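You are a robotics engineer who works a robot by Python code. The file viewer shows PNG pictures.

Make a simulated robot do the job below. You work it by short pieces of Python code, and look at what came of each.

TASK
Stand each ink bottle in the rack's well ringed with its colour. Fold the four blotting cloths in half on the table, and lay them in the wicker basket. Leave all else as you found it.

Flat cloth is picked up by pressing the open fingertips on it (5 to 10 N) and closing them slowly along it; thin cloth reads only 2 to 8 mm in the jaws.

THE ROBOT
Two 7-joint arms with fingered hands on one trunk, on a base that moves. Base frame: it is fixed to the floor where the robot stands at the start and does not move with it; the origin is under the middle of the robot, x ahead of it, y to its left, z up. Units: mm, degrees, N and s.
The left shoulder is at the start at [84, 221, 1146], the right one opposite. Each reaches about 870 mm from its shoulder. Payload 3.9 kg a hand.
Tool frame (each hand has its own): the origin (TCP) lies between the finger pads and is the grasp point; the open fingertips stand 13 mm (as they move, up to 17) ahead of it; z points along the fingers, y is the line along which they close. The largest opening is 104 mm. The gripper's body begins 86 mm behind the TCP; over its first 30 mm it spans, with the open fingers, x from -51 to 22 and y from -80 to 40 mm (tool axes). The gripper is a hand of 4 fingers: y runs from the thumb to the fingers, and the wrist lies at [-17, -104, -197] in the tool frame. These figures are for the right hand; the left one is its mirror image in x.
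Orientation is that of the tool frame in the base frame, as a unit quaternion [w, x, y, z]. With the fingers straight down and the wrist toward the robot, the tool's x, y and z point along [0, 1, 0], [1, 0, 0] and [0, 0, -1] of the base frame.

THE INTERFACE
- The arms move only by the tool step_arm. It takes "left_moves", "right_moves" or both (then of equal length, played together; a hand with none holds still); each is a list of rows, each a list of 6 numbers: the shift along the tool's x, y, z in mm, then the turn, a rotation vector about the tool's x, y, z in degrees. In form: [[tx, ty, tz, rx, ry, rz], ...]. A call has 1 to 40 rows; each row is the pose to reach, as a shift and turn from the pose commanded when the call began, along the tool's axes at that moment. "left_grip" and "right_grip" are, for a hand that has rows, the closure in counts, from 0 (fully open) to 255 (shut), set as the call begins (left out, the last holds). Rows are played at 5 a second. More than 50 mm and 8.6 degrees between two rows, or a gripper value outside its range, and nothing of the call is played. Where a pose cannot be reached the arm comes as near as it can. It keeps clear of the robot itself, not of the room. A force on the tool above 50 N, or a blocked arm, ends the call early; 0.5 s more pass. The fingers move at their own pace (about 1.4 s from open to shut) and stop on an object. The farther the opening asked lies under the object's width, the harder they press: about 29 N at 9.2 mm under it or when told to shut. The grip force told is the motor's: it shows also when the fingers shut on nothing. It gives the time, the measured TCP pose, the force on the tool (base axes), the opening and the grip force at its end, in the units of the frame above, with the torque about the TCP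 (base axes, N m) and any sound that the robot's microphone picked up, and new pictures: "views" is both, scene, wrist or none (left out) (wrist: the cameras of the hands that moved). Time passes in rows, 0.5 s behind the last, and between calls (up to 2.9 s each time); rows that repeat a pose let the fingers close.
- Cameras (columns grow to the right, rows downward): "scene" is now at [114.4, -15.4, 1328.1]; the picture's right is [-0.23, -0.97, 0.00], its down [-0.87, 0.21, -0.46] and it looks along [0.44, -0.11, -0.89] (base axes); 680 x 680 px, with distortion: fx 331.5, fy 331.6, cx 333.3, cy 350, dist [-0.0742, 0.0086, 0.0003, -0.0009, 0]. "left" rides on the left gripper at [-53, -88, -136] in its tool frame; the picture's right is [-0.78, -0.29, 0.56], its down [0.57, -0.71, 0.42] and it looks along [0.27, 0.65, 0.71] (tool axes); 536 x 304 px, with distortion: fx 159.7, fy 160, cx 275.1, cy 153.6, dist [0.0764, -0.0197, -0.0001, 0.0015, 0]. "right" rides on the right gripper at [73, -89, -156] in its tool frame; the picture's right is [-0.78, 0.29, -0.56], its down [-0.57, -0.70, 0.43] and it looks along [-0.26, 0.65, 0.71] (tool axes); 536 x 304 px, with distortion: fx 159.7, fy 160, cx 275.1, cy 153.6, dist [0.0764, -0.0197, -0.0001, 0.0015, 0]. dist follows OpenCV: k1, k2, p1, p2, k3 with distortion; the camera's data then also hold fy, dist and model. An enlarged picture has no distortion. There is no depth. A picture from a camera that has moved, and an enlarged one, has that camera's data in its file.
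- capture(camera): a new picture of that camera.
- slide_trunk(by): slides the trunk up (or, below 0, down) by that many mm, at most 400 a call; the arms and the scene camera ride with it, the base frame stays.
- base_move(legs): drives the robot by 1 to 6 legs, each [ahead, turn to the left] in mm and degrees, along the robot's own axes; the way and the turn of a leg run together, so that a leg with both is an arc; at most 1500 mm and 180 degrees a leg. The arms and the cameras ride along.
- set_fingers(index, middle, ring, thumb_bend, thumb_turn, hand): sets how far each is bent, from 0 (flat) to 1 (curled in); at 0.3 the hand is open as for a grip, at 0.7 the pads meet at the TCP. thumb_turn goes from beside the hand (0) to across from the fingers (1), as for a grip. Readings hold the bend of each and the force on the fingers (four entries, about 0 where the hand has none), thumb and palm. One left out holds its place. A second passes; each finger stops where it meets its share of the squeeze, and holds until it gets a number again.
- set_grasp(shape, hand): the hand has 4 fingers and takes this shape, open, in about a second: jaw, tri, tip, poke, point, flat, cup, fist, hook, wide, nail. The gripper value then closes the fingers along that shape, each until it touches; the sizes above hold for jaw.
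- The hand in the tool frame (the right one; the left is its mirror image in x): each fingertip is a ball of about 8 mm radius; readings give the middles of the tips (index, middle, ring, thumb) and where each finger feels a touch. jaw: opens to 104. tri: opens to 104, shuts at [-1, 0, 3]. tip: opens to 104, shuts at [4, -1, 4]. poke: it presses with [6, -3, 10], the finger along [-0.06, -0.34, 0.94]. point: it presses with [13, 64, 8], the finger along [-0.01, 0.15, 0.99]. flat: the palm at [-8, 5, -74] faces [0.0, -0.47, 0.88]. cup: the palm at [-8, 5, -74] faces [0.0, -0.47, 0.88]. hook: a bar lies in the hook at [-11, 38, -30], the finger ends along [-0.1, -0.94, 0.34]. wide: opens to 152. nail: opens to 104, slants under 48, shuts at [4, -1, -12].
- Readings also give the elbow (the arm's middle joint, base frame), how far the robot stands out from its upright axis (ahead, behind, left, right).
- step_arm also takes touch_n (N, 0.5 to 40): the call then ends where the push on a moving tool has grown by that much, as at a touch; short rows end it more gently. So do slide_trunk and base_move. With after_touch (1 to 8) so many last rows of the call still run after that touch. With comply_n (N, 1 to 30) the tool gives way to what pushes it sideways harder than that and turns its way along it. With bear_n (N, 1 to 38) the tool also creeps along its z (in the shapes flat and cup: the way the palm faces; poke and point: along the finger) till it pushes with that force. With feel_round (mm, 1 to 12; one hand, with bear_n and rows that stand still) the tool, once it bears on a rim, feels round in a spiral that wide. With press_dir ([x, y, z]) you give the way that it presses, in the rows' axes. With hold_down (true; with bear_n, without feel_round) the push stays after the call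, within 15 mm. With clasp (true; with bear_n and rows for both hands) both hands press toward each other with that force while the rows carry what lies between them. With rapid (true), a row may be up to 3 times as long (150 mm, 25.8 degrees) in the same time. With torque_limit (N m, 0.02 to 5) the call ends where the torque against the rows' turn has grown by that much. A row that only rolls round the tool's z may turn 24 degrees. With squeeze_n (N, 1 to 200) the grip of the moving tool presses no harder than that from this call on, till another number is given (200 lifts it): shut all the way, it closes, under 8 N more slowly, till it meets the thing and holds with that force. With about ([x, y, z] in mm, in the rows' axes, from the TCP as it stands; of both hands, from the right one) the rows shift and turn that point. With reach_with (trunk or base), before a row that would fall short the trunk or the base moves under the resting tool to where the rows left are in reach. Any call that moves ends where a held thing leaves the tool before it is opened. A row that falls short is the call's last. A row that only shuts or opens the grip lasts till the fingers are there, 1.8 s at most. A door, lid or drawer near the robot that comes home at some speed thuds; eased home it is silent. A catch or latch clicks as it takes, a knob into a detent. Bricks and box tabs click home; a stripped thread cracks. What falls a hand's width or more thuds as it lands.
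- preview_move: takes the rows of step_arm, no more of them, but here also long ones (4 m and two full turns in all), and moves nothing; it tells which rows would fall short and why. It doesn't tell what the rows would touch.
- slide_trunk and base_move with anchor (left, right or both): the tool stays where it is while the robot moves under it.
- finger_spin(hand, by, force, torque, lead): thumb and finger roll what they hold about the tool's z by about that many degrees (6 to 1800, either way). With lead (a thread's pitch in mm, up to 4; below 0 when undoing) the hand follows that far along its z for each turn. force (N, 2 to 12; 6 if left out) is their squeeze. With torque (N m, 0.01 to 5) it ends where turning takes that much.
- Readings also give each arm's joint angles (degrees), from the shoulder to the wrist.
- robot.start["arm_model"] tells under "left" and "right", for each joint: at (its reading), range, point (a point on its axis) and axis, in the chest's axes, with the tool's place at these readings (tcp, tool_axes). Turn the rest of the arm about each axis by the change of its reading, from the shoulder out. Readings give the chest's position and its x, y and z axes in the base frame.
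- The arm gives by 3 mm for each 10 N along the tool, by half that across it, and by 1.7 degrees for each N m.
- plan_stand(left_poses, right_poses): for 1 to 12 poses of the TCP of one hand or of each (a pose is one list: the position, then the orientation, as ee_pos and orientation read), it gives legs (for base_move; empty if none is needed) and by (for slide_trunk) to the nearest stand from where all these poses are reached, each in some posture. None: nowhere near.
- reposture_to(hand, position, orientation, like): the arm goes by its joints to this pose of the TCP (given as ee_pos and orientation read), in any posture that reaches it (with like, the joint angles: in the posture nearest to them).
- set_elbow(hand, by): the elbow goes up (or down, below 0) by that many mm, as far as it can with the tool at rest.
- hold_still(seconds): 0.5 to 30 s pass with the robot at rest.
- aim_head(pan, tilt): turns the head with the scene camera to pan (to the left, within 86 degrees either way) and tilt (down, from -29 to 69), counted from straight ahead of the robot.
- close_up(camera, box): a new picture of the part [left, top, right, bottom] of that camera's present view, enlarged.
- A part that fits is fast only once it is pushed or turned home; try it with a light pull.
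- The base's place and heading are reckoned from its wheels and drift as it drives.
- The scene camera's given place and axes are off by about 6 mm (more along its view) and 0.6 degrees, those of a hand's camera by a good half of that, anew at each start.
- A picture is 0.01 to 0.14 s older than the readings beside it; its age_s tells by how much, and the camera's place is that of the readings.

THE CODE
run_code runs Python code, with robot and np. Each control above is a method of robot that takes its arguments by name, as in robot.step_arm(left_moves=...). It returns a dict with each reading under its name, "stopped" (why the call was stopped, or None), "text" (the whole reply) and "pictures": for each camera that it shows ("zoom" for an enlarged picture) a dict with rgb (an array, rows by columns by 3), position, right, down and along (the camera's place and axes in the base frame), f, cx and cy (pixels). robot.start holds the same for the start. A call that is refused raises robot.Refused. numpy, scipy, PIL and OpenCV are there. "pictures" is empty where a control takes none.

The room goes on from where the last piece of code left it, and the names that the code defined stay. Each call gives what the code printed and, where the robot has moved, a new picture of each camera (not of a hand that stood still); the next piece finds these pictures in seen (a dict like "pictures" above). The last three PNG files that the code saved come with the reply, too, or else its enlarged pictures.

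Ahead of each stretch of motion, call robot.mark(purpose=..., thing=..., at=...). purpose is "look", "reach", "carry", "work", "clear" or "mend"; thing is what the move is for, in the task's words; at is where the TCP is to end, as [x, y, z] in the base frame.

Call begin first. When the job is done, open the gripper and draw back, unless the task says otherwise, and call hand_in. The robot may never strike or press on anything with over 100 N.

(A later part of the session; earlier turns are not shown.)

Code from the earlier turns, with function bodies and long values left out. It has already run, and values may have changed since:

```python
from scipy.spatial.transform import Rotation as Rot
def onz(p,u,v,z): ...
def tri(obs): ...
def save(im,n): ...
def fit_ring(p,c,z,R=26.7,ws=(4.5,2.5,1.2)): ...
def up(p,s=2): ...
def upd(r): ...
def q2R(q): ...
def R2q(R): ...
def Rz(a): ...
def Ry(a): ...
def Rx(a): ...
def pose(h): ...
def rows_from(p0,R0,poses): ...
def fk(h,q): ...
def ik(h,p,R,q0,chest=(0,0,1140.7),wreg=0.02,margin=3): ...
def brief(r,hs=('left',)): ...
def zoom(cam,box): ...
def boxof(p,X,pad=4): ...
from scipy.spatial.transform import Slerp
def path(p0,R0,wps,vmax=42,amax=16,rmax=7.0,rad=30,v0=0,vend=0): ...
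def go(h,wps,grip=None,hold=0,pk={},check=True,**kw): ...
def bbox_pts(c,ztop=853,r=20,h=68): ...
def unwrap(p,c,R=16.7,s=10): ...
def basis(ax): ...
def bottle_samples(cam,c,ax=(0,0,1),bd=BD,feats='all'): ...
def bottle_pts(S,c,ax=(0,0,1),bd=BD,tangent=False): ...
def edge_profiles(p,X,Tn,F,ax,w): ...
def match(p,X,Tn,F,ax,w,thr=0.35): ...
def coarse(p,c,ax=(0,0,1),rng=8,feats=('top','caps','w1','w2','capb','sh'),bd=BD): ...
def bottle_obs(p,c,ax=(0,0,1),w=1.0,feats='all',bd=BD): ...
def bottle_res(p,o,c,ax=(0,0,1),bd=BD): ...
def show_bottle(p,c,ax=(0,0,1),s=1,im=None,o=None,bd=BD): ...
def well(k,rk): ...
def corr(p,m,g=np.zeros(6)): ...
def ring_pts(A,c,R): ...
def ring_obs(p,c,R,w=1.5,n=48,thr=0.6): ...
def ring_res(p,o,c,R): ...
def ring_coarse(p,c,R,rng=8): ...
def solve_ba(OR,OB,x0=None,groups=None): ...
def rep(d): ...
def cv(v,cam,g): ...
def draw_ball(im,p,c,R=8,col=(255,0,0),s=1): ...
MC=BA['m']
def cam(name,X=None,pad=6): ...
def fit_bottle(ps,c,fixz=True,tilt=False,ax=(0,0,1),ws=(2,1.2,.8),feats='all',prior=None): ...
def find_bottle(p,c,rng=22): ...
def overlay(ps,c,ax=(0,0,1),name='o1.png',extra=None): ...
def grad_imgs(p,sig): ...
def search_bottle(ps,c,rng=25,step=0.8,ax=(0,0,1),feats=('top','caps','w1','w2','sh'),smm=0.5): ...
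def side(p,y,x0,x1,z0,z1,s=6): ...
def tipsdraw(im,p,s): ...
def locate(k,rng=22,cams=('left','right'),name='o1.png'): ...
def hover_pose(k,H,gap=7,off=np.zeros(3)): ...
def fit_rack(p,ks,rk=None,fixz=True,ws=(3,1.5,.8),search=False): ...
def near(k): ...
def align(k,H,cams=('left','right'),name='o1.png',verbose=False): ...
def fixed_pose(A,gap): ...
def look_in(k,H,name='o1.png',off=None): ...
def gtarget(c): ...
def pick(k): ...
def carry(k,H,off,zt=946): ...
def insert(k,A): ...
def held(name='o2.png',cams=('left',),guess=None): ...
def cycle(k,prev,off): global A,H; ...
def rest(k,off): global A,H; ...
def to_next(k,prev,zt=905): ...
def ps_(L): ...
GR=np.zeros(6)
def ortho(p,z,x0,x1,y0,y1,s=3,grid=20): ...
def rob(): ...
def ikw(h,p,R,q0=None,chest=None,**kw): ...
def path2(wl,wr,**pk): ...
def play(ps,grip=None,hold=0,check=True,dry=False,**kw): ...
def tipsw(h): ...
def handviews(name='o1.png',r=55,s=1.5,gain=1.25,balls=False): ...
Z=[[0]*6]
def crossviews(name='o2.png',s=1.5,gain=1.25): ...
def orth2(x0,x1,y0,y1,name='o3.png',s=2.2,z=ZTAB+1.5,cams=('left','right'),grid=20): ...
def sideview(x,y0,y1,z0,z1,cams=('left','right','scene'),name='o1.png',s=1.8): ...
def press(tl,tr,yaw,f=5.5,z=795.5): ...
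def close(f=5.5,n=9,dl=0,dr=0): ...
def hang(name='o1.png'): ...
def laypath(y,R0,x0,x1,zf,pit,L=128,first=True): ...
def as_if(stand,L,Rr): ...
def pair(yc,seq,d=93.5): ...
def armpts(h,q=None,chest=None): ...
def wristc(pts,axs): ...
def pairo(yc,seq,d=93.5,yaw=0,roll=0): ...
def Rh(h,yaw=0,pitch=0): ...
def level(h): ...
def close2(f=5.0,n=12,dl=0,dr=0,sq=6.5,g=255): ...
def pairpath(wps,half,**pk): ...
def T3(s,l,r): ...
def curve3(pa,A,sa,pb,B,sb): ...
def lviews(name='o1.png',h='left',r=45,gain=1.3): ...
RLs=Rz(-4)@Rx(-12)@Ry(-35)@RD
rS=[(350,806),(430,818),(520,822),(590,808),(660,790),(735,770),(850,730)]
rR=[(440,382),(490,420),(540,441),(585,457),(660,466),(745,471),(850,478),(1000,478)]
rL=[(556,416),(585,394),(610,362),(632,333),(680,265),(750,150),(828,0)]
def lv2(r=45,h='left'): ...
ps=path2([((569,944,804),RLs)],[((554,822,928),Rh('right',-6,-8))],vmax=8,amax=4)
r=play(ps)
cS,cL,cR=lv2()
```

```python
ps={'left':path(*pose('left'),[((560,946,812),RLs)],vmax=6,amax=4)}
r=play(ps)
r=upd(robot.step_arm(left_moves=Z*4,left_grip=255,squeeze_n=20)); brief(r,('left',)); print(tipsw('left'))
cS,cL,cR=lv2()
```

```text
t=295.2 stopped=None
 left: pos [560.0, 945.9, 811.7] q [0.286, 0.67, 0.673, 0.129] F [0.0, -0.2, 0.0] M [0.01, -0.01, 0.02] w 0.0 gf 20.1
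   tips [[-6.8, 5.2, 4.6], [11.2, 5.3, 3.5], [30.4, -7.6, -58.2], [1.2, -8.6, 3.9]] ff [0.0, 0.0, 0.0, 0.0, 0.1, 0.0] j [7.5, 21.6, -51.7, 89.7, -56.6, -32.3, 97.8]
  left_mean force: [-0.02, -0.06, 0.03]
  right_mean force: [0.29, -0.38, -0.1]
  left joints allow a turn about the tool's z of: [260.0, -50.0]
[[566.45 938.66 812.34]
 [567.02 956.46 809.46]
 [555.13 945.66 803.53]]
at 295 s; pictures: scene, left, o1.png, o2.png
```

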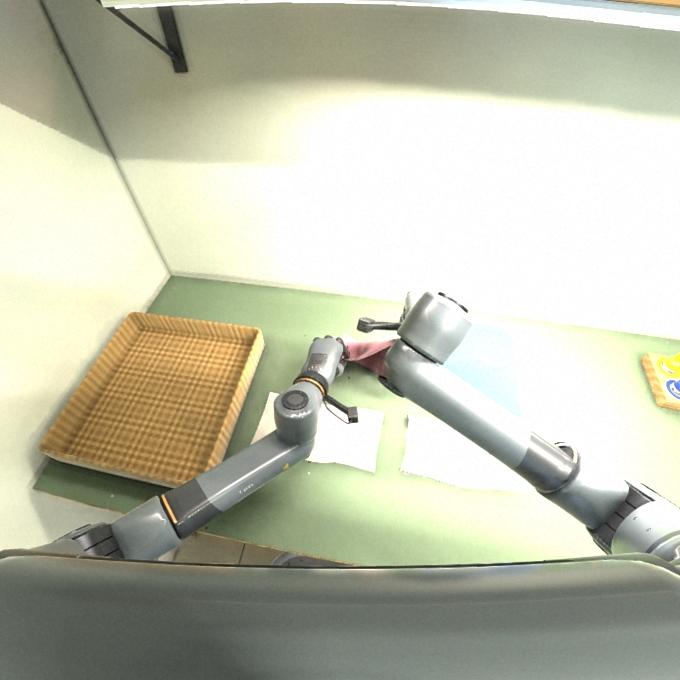

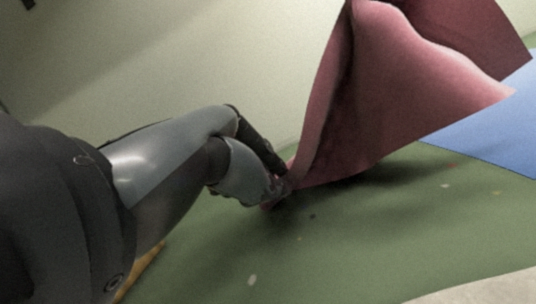

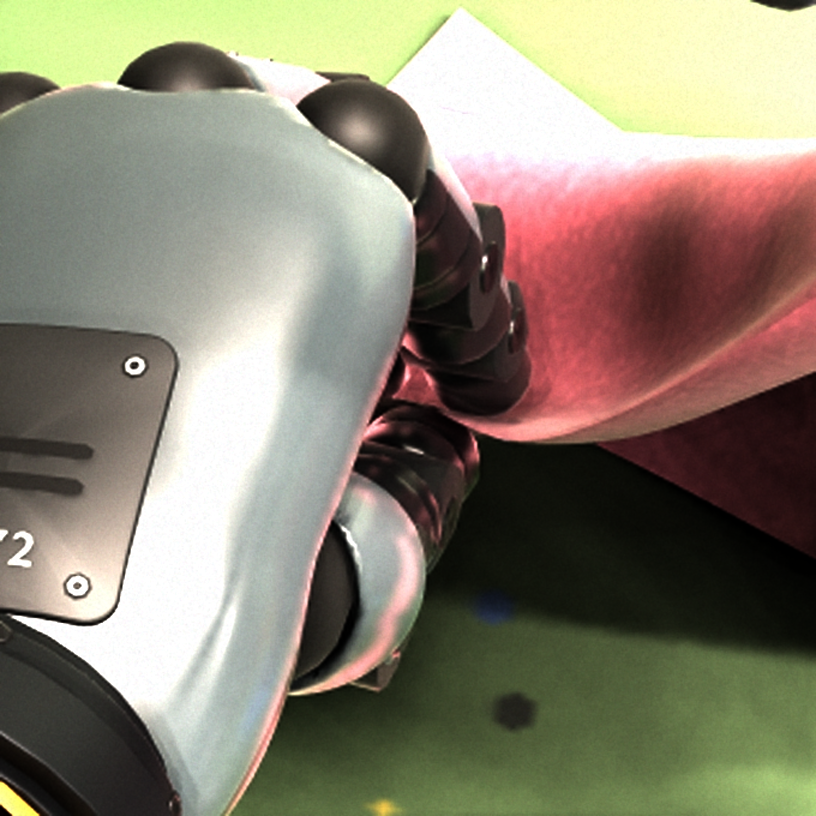

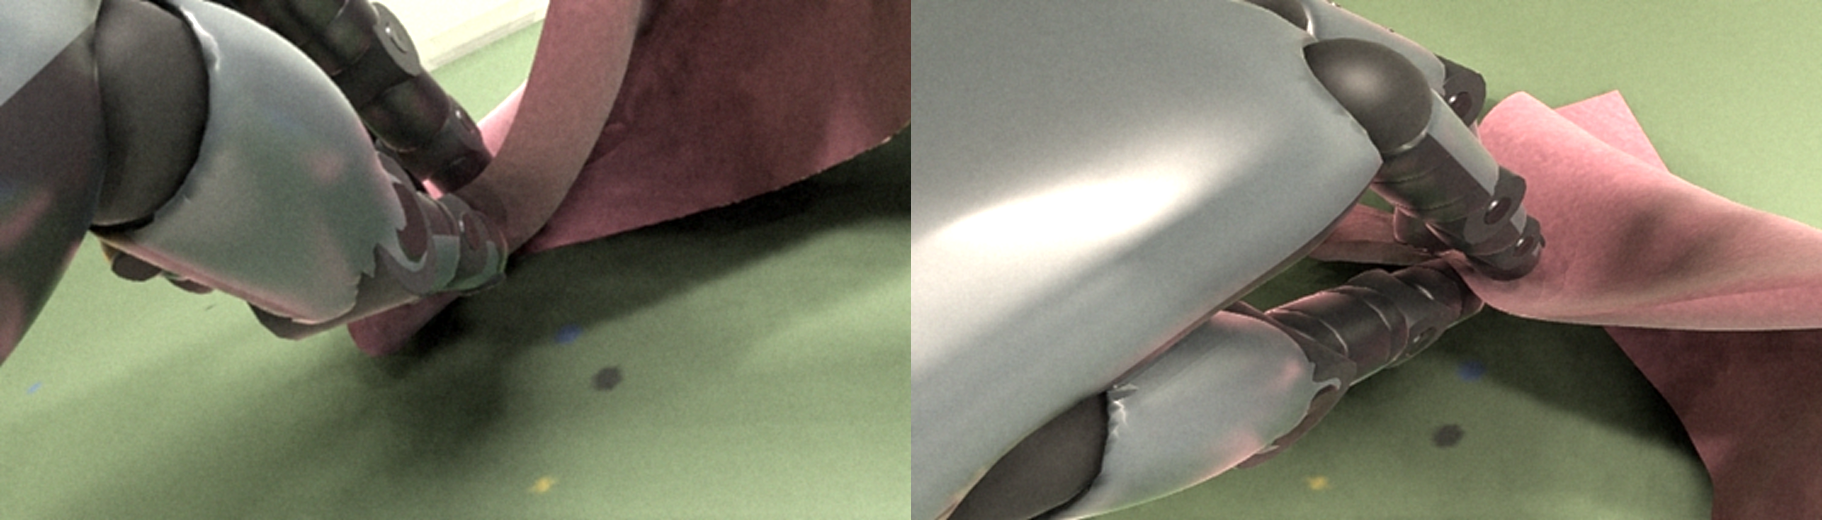

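```python
robot.mark(purpose='mend',thing='pink blotting cloth',at=[625.,1042.,950.])
pl,Rl=pose('left'); pr,Rr=pose('right')
c0=(pl+pr)/2; d0=(pl-pr); L0=np.linalg.norm(d0); u0=d0/L0
c1=np.array([625,959,950.]); u1=np.array([0,1.,0])
Rl1=Rh('left',0,-12); Rr1=Rh('right',0,-6)
N=16; ps={'left':[],'right':[]}
sl=Slerp([0,1],Rot.from_matrix([Rl,Rl1])); sr=Slerp([0,1],Rot.from_matrix([Rr,Rr1]))
for i in range(1,N+1):
    t=i/N; s=t*t*(3-2*t)
    u=u0*(1-s)+u1*s; u/=np.linalg.norm(u); L=L0+(165-L0)*min(1,s*4)
    c=c0+(c1-c0)*np.array([s**2,s**1.6,s**0.9])
    ps['left'].append((c+u*L/2,sl([s])[0].as_matrix())); ps['right'].append((c-u*L/2,sr([s])[0].as_matrix()))
for a,b in zip(ps['left'],ps['right']): print(a[0].round(),b[0].round())
print(play(ps,dry=True))
```

```text
[560. 946. 814.] [555. 822. 928.]
[560. 948. 819.] [555. 822. 930.]
[560. 951. 826.] [555. 821. 932.]
[561. 955. 835.] [557. 821. 934.]
[563. 960. 845.] [559. 823. 937.]
[566. 968. 857.] [562. 825. 939.]
[570. 976. 869.] [567. 828. 941.]
[576. 986. 882.] [573. 832. 943.]
[582. 995. 895.] [580. 838. 944.]
[ 590. 1005.  908.] [588. 845. 946.]
[ 598. 1015.  919.] [597. 852. 947.]
[ 606. 1023.  929.] [605. 859. 948.]
[ 613. 1031.  938.] [613. 866. 949.]
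[ 619. 1036.  944.] [619. 871. 949.]
[ 624. 1040.  949.] [623. 875. 950.]
[ 625. 1042.  950.] [625. 876. 950.]
every row is in reach
left fingertips at the last pose, as now bent (base frame): [[631.0, 1034.0, 947.0], [631.0, 1052.0, 947.0], [607.0, 1072.0, 1006.0], [618.0, 1042.0, 945.0]]
right fingertips at the last pose, as now bent (base frame): [[625.0, 883.0, 947.0], [623.0, 865.0, 948.0], [614.0, 844.0, 1013.0], [614.0, 875.0, 947.0]]
at 295 s; pictures: scene
```

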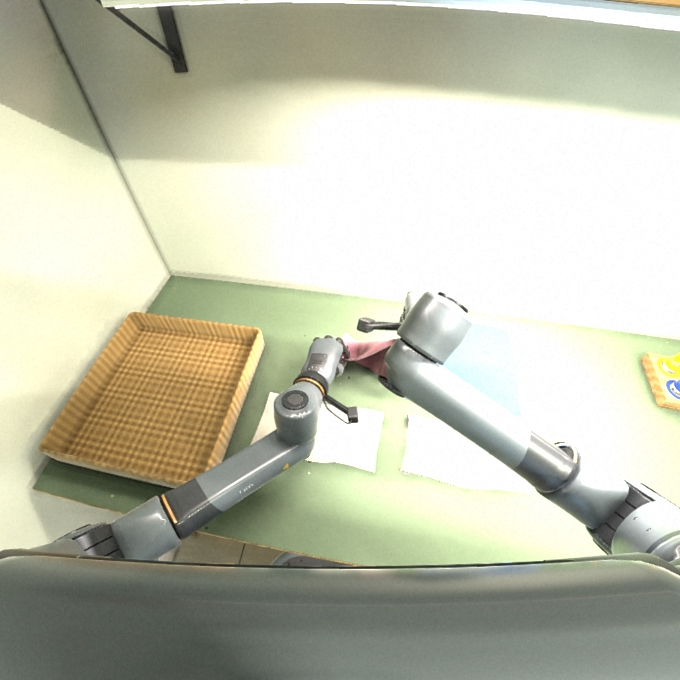

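```python
dm=[np.linalg.norm((a[0]+a[1]@[-53,-88,-136])-(b[0]+b[1]@[73,-89,-156])) for a,b in zip(ps['left'],ps['right'])]
print(np.round(dm))
assert min(dm)>45
r=play(ps,hold=2); brief(r,('left','right'))
hang('o1.png'); crossviews('o2.png')
X=np.array([(x,y,z) for x in (560,700) for y in (810,1110) for z in (790,950)],float)
pS=cam('scene',X,2); save(np.clip(up(pS,1.5).astype(float)**2/255,0,255).astype(np.uint8),'o3.png')
```

```text
[193. 188. 181. 171. 160. 148. 135. 121. 108.  95.  84.  74.  67.  61.  58.  57.]
t=299.1 stopped=None
 left: pos [625.8, 1041.8, 950.1] q [0.08, 0.707, 0.7, 0.064] F [-0.2, -0.1, 0.0] M [0.01, -0.04, 0.01] w 0.0 gf 20.1
   tips [[-6.8, 5.2, 4.6], [11.2, 5.3, 3.5], [29.4, -4.3, -64.1], [1.2, -8.6, 3.9]] ff [0.1, 0.0, 0.1, 0.1, 0.0, 0.0] j [35.4, 35.6, -46.5, 106.9, 14.2, -68.1, 53.1]
 right: pos [625.1, 876.3, 950.3] q [0.026, 0.707, 0.705, 0.042] F [0.0, -0.2, 0.1] M [0.04, 0.0, 0.02] w 0.0 gf 19.7
   tips [[6.5, 0.3, 3.7], [-11.5, -2.3, 1.6], [-30.3, -5.0, -64.0], [-1.5, -11.1, 1.5]] ff [0.0, 0.0, 0.0, 0.0, 0.1, 0.0] j [30.8, 29.7, -40.9, 109.7, 6.9, -87.9, 62.2]
  left_mean force: [0.03, -0.23, 0.0]
  right_mean force: [0.09, -0.35, 0.05]
  left joints allow a turn about the tool's z of: [220.0, -30.0]
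  right joints allow a turn about the tool's z of: [20.0, -240.0]
at 299 s; pictures: scene, right, left, o1.png, o2.png, o3.png
```

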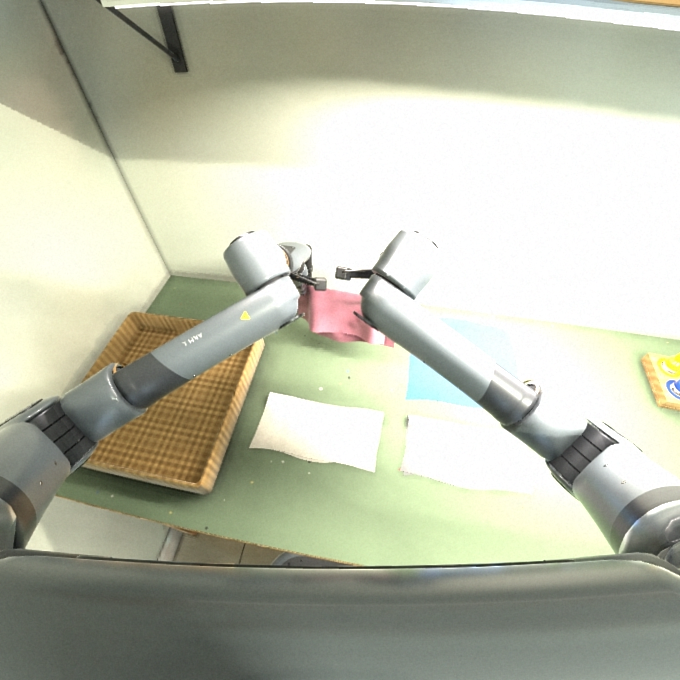

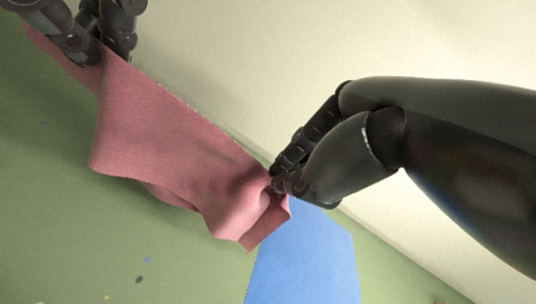

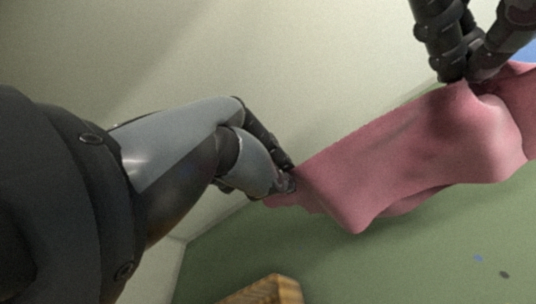

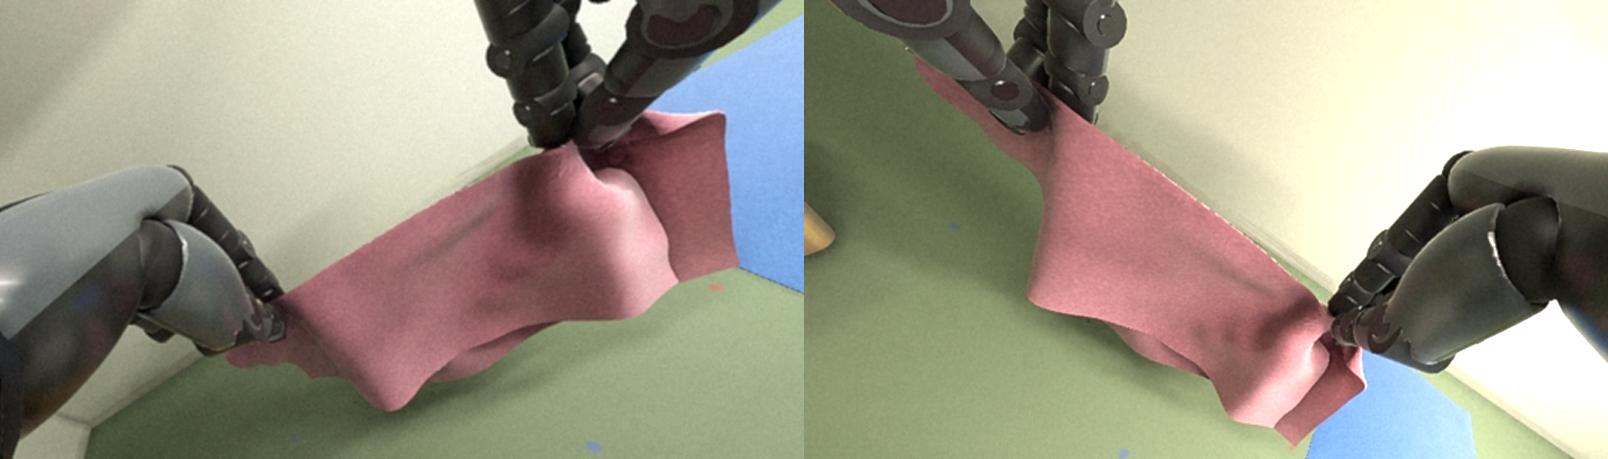

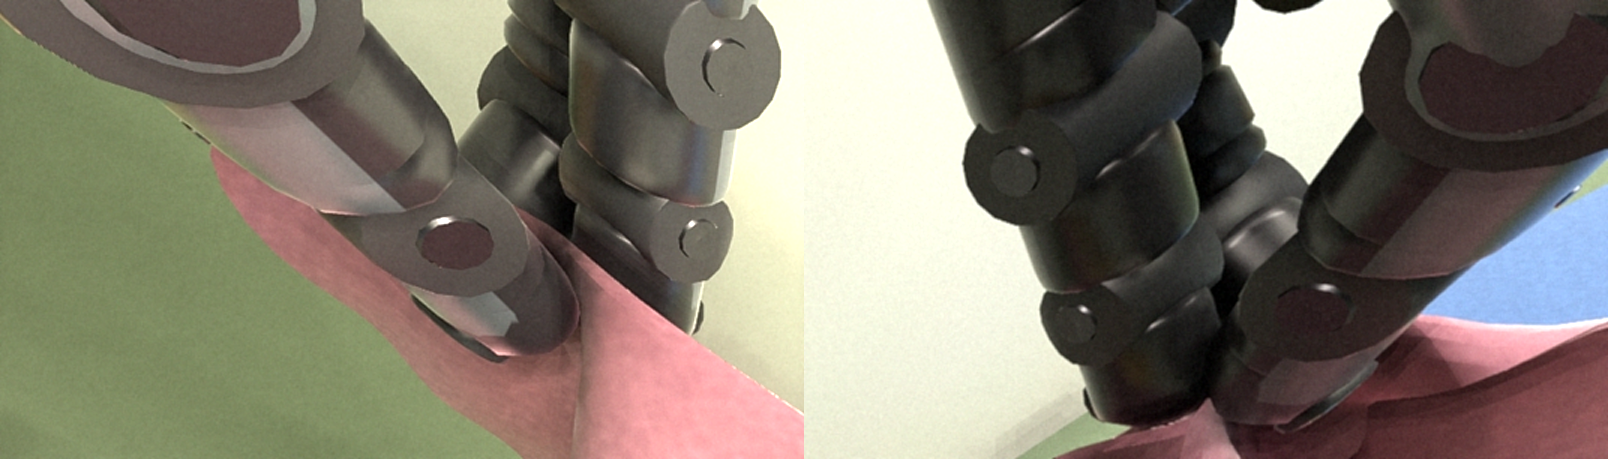

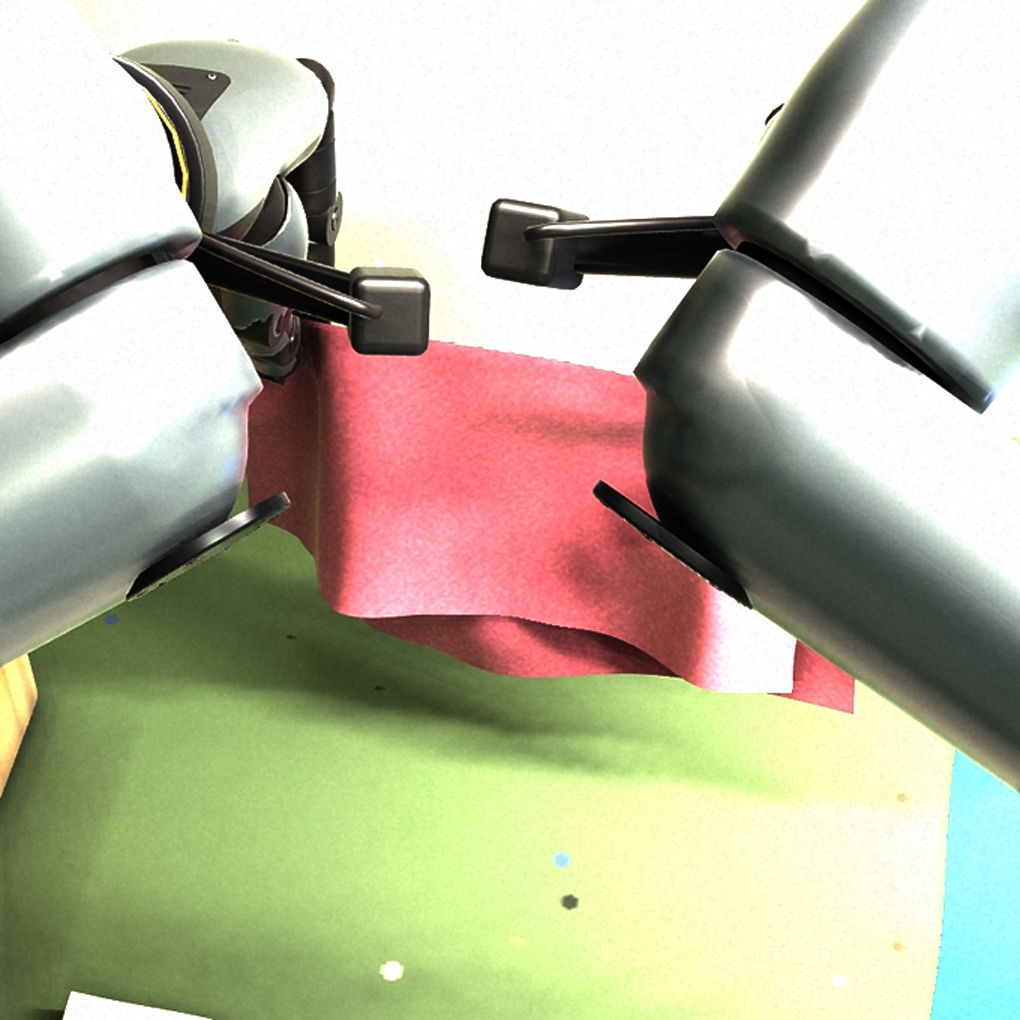

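```python
zl=zoom('left',[240,20,535,260]); zr=zoom('right',[10,10,310,270])
ZL=corr(zl,MC['left']); ZR=corr(zr,MC['right'],GR)
save(np.clip(up(zl,2.5)*1.35,0,255).astype(np.uint8),'o1.png'); save(np.clip(up(zr,2.5)*1.3,0,255).astype(np.uint8),'o2.png')
sideview(625,800,1120,780,980,name='o3.png')
```

```text
at 299 s; pictures: o1.png, o2.png, o3.png
```

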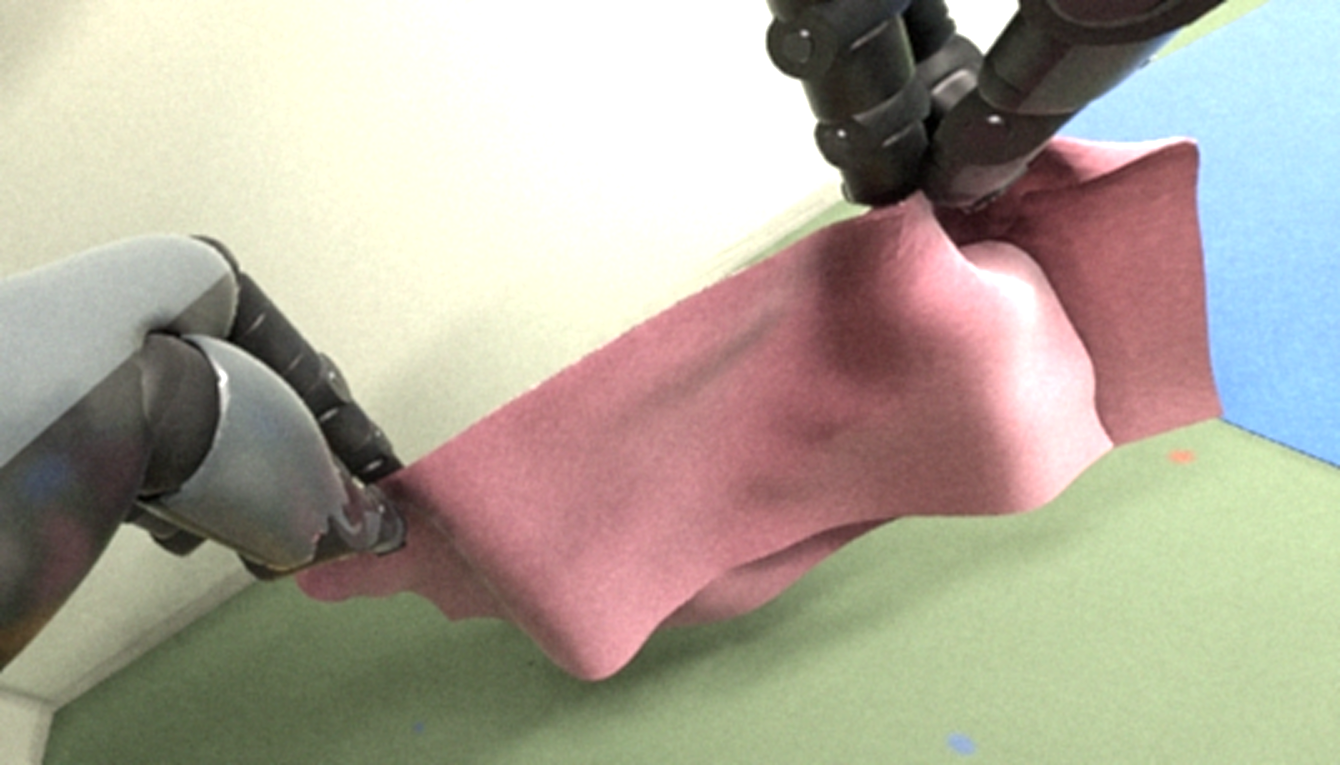

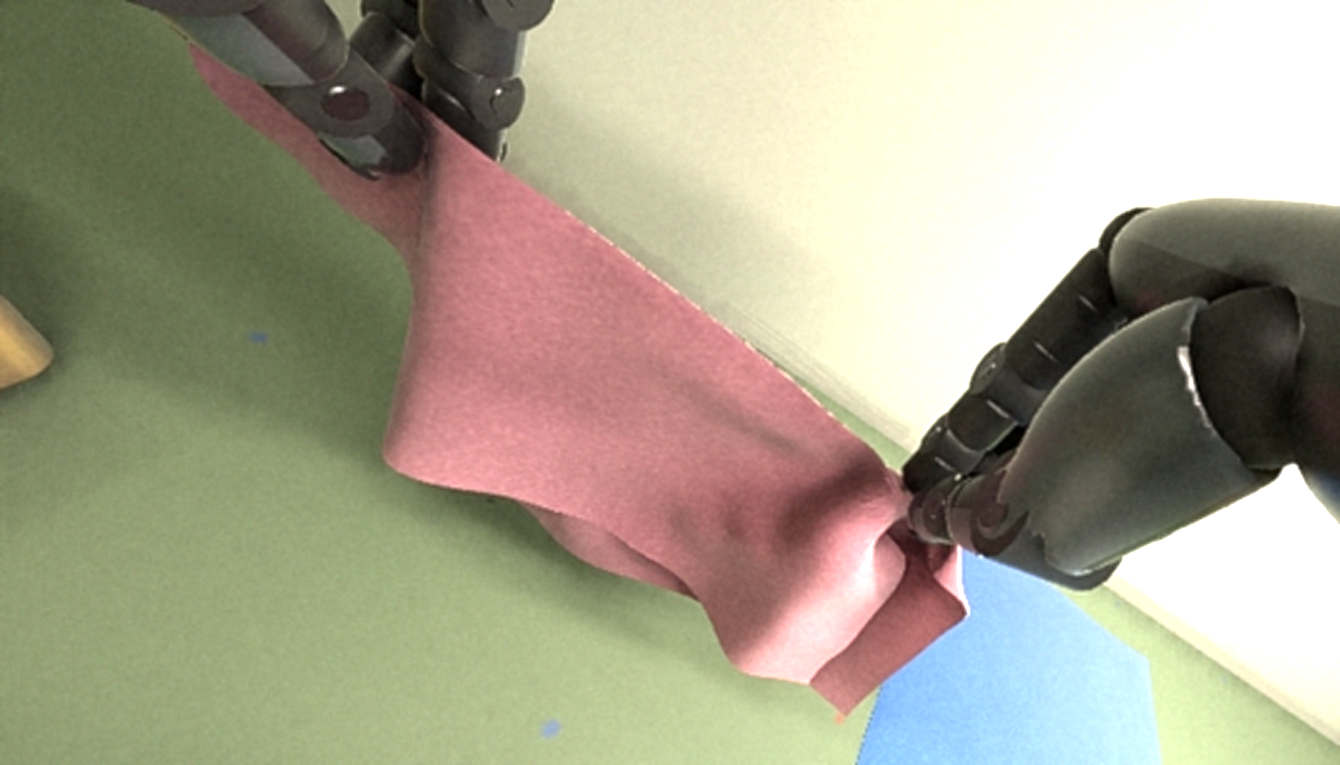

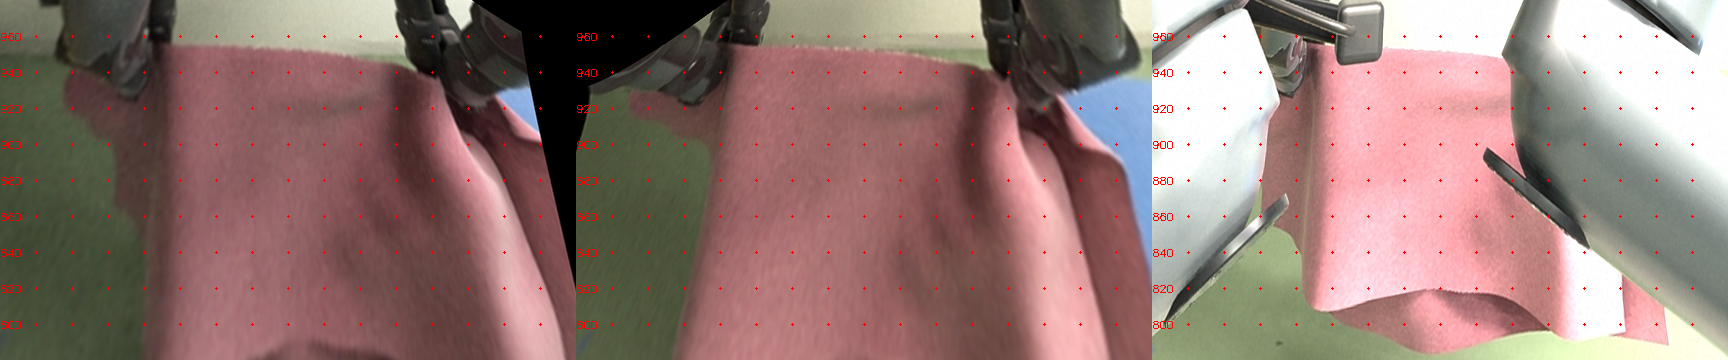

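```python
nS=[(270,523),(300,545),(320,590),(350,616),(420,617),(500,616),(560,622),(620,640),(680,680),(720,692),(792,693)]
nL=[(450,620),(510,622),(560,665),(597,681),(635,655),(670,615),(740,565),(830,530),(900,517),(1020,513),(1113,446)]
print('near'); curve3(pS,nS,1.5,ZL,nL,2.5)
fS=[(380,632),(440,650),(490,672),(540,677),(600,674),(660,675)]
fL=[(660,630),(720,620),(770,602),(820,563),(860,535),(895,520)]
print('far'); curve3(pS,fS,1.5,ZL,fL,2.5)
print('NR',tri([(pS,792/1.5,693/1.5),(ZL,1113/2.5,446/2.5),(ZR,808/2.5,684/2.5)]))
print('FR',tri([(pS,853/1.5,713/1.5),(ZL,1222/2.5,417/2.5),(ZR,843/2.5,718/2.5)]))
print('Rv',tri([(ZL,1197/2.5,145/2.5),(ZR,969/2.5,613/2.5)]))
print('K',tri([(ZL,298/2.5,578/2.5),(ZR,190/2.5,45/2.5)]))
```

```text
near
(270, 523) [ 641.2 1057.6  835.5] [0.1, 0.1]
(300, 545) [ 632.1 1043.9  835.9] [0.0, 0.0]
(320, 590) [ 593.7 1026.6  858.7] [0.0, 0.0]
(350, 616) [ 583.2 1013.7  859.5] [0.0, 0.0]
(420, 617) [593.3 991.2 851.5] [0.0, 0.0]
(500, 616) [600.3 963.9 849.1] [0.0, 0.0]
(560, 622) [599.  942.4 851.7] [0.0, 0.0]
(620, 640) [594.7 920.7 851.6] [0.0, 0.0]
(680, 680) [587.3 898.3 843. ] [0.0, 0.0]
(720, 692) [576.2 884.2 853.7] [0.0, 0.0]
(792, 693) [584.9 859.7 847. ] [0.1, 0.1]
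far
(380, 632) [588.6 997.4 851.5] [7.4, 7.4]
(440, 650) [601.5 985.9 823.6] [0.0, 0.0]
(490, 672) [597.6 966.9 819.7] [0.0, 0.0]
(540, 677) [595.7 948.3 823.1] [0.0, 0.0]
(600, 674) [600.1 927.1 823.9] [0.0, 0.0]
(660, 675) [599.5 905.7 828.6] [0.0, 0.0]
NR (array([584.56, 859.18, 847.37]), [0.4, 0.8, 1.2])
FR (array([579.92, 838.42, 846.11]), [0.5, 0.9, 0.9])
Rv (array([602.14, 842.55, 928.11]), [0.5, 0.5])
K (array([ 618.52, 1076.54,  941.28]), [3.1, 3.1])
at 299 s; pictures: none, as the robot has not moved
```

```python
robot.mark(purpose='work',thing='pink blotting cloth',at=[550.,1042.,888.])
def both(wps,yl,yr,pl_=0,pr_=0,dzl=0,dzr=0):
    """wps: (x,z,pitch[,rad])"""
    wl=[((w[0],yl,w[1]+dzl),Rh('left',0,w[2]+pl_))+tuple(w[3:]) for w in wps]
    wr=[((w[0],yr,w[1]+dzr),Rh('right',0,w[2]+pr_))+tuple(w[3:]) for w in wps]
    return wl,wr
wl,wr=both([(540,930,-4,25),(541,912,-2,6),(553,897,0,6),(551,888,0)],1041.7,876.7,dzr=4)
ps=path2(wl,wr,vmax=14,amax=4,rmax=2)
print(len(ps['left']))
r=play(ps,hold=1); brief(r,('left','right'))
def layviews(x0=470,x1=640,y0=820,y1=1100,z1=890):
    X=np.array([(x,y,z) for x in (x0,x1) for y in (y0,y1) for z in (780,z1)],float)
    global pS,ZL,ZR
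    pS=cam('scene',X,2); save(np.clip(up(pS,1.5).astype(float)**2/255,0,255).astype(np.uint8),'o3.png')
    zl=zoom('left',[240,20,535,290]); zr=zoom('right',[0,20,310,300])
    ZL=corr(zl,MC['left']); ZR=corr(zr,MC['right'],GR)
    save(np.clip(up(zl,2.5)*1.35,0,255).astype(np.uint8),'o1.png'); save(np.clip(up(zr,2.5)*1.3,0,255).astype(np.uint8),'o2.png')
layviews()
```

```text
13
t=302.1 stopped=None
 left: pos [550.5, 1040.9, 888.1] q [0.004, 0.706, 0.708, -0.006] F [0.2, 0.0, 0.4] M [0.0, 0.04, 0.0] w 0.0 gf 20.3
   tips [[-6.8, 5.2, 4.6], [11.2, 5.3, 3.5], [29.4, -4.3, -64.1], [1.2, -8.6, 3.9]] ff [0.1, 0.1, 0.1, 0.0, 0.1, 0.0] j [28.5, 37.7, -48.8, 113.3, 18.0, -75.3, 53.8]
 right: pos [550.7, 876.4, 892.2] q [-0.012, 0.707, 0.707, 0.007] F [0.3, -0.2, 0.1] M [0.02, 0.03, 0.02] w 0.0 gf 20.2
   tips [[6.5, 0.3, 3.7], [-10.6, -2.3, 3.4], [-30.3, -5.0, -64.0], [-1.5, -11.1, 1.5]] ff [0.0, 0.0, 0.0, 0.0, 0.0, 0.1] j [21.0, 30.1, -45.3, 116.5, 4.0, -89.6, 65.7]
  left joints allow a turn about the tool's z of: [220.0, -20.0]
  right joints allow a turn about the tool's z of: [30.0, -250.0]
at 302 s; pictures: scene, right, left, o3.png, o1.png, o2.png
```

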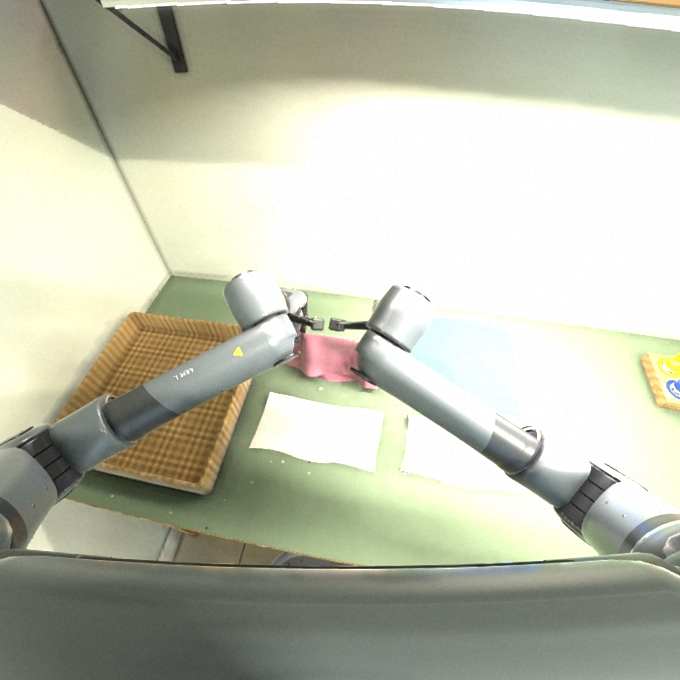

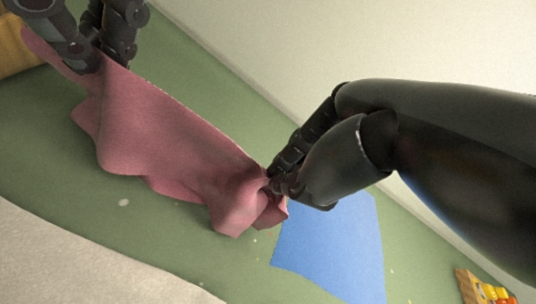

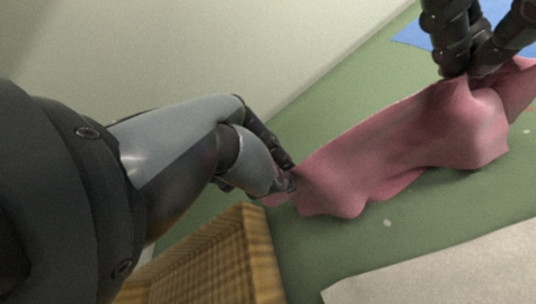

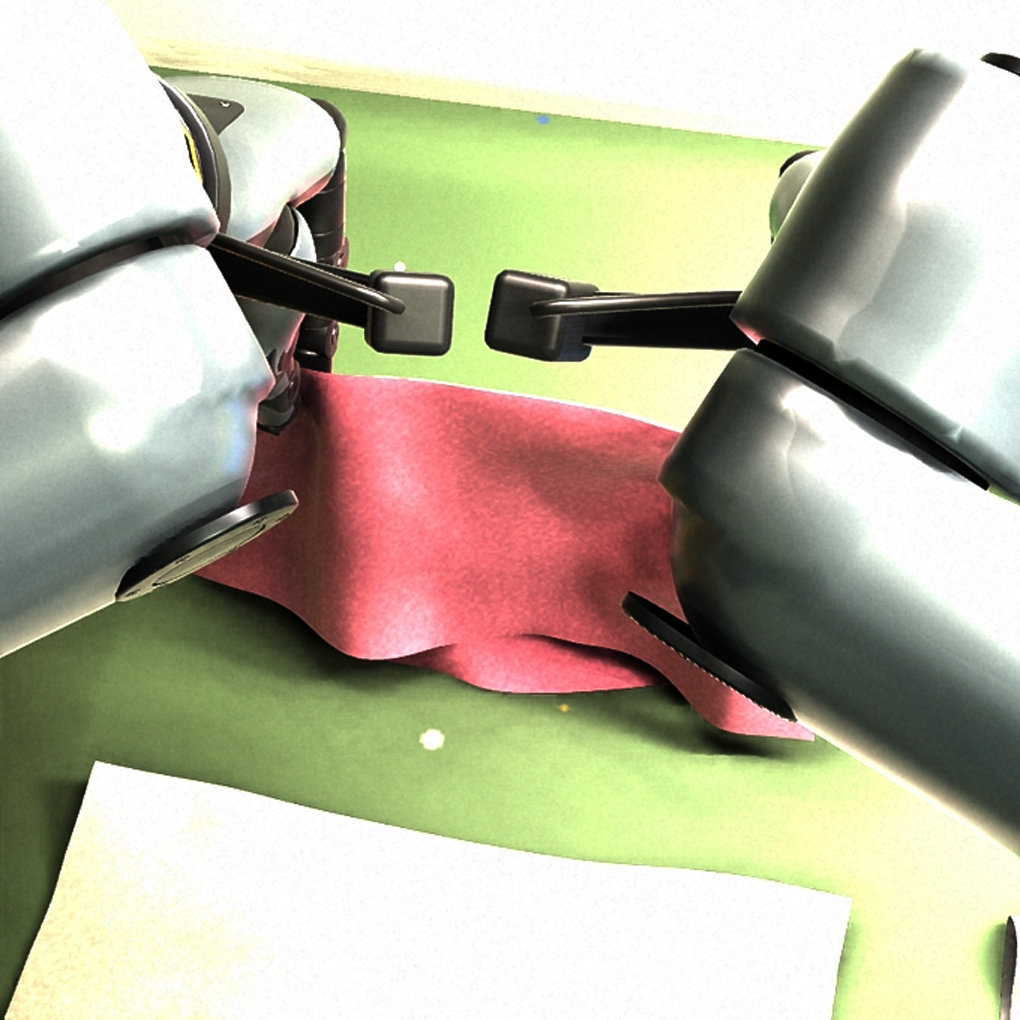

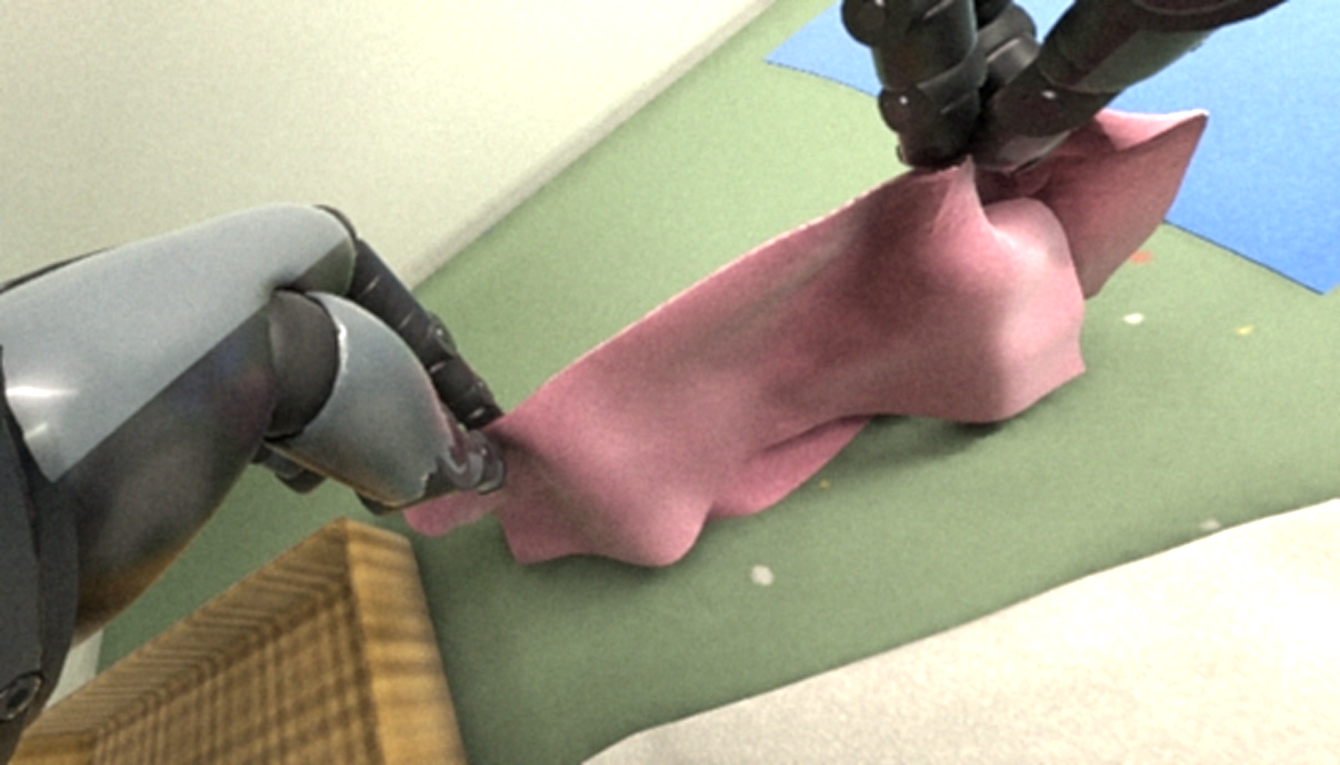

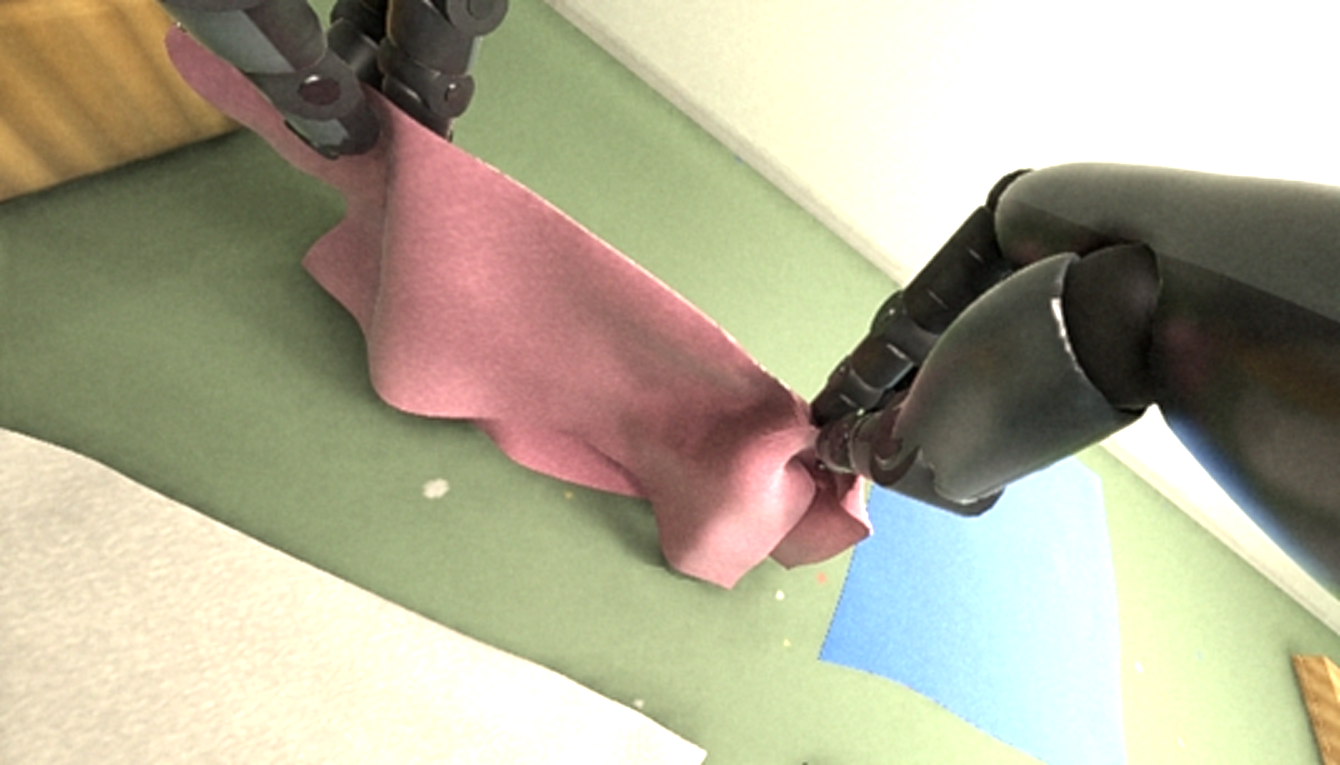

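```python
nS=[(205,577),(280,603),(330,640),(370,659),(410,655),(450,644),(540,635),(620,648),(680,690),(730,731),(813,739)]
nL=[(520,564),(590,555),(655,566),(690,548),(710,505),(760,452),(860,417),(920,416),(985,423),(1084,371)]
print('near'); curve3(pS,nS,1.5,ZL,nL,2.5)
for u,v in [(410,663),(500,692),(580,692),(660,686)]: print('far',onz(pS,u/1.5,v/1.5,781).round())
print('NL',tri([(ZL,520/2.5,564/2.5),(ZR,303/2.5,265/2.5)]))
print('NR',tri([(pS,813/1.5,739/1.5),(ZL,1084/2.5,371/2.5),(ZR,731/2.5,588/2.5)]))
print('FR',tri([(ZL,1094/2.5,296/2.5),(ZR,787/2.5,569/2.5)]))
print('Rv',tri([(ZL,1207/2.5,113/2.5),(ZR,873/2.5,535/2.5)]))
```

```text
near
(205, 577) [ 543.5 1075.4  778.1] [0.0, 0.0]
(280, 603) [ 528.2 1043.3  792.8] [0.0, 0.0]
(330, 640) [ 509.4 1020.9  804.6] [0.0, 0.0]
(370, 659) [ 507.7 1007.2  799.1] [0.1, 0.1]
(410, 655) [512.9 995.  796.7] [0.1, 0.1]
(450, 644) [522.7 983.4 791.2] [0.0, 0.0]
(540, 635) [531.6 954.2 790.7] [0.0, 0.0]
(620, 648) [524.8 926.3 800.7] [0.0, 0.0]
(680, 690) [494.  904.2 830.8] [0.0, 0.0]
(730, 731) [496.9 887.  805.3] [0.0, 0.0]
(813, 739) [505.1 860.3 792.8] [0.8, 0.8]
far [519. 997. 781.]
far [513. 965. 781.]
far [517. 938. 781.]
far [524. 912. 781.]
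NL (array([ 542.7 , 1080.75,  776.76]), [0.3, 0.3])
NR (array([504.69, 859.74, 793.22]), [0.7, 1.4, 1.3])
FR (array([527.56, 828.39, 777.92]), [0.1, 0.1])
Rv (array([527.39, 841.05, 870.8 ]), [0.0, 0.0])
at 302 s; pictures: none, as the robot has not moved
```

```python
robot.mark(purpose='work',thing='pink blotting cloth',at=[628.,1041.,812.])
wl=[((566,1041.5,872),Rh('left',0,2),15),((612,1041.5,826),Rh('left',0,9),15),((628,1041.5,812),Rh('left',0,10))]
wr=[((562,876.5,877),Rh('right',0,5),15),((600,876.5,833),Rh('right',0,17),15),((616,876.5,818),Rh('right',0,20))]
ps=path2(wl,wr,vmax=13,amax=4,rmax=2.6)
print(len(ps['left']),np.round([np.linalg.norm(a[0]-b[0]) for a,b in zip(ps['left'],ps['right'])]))
r=play(ps,hold=1); brief(r,('left','right'))
orth2(470,700,790,1130,'o1.png',s=2.6)
crossviews('o2.png')
```

```text
12 [165. 165. 165. 165. 165. 165. 165. 165. 166. 166. 166. 166.]
t=305.5 stopped=None
 left: pos [628.0, 1041.7, 811.5] q [-0.056, 0.704, 0.704, -0.075] F [0.1, -0.2, 0.3] M [0.02, 0.01, 0.0] w 0.0 gf 20.4
   tips [[-6.8, 5.2, 4.6], [11.2, 5.3, 3.5], [29.4, -4.3, -64.1], [1.2, -8.6, 3.9]] ff [0.1, 0.0, 0.1, 0.1, 0.0, 0.0] j [40.9, 25.4, -51.1, 80.3, 30.6, -67.5, 44.0]
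 right: pos [615.8, 876.3, 817.5] q [-0.132, 0.697, 0.695, -0.117] F [0.1, -0.2, 0.2] M [0.04, -0.01, 0.0] w 0.0 gf 20.2
   tips [[6.5, 0.3, 3.7], [-10.5, -1.0, 3.6], [-30.3, -5.0, -64.0], [-0.8, -9.4, 1.4]] ff [0.0, 0.0, 0.0, 0.0, 0.0, 0.0] j [33.5, 22.3, -39.8, 85.5, 25.7, -85.6, 54.2]
  left joints allow a turn about the tool's z of: [80.0, -30.0]
  right joints allow a turn about the tool's z of: [20.0, -100.0]
at 305 s; pictures: scene, right, left, o1.png, o2.png
```

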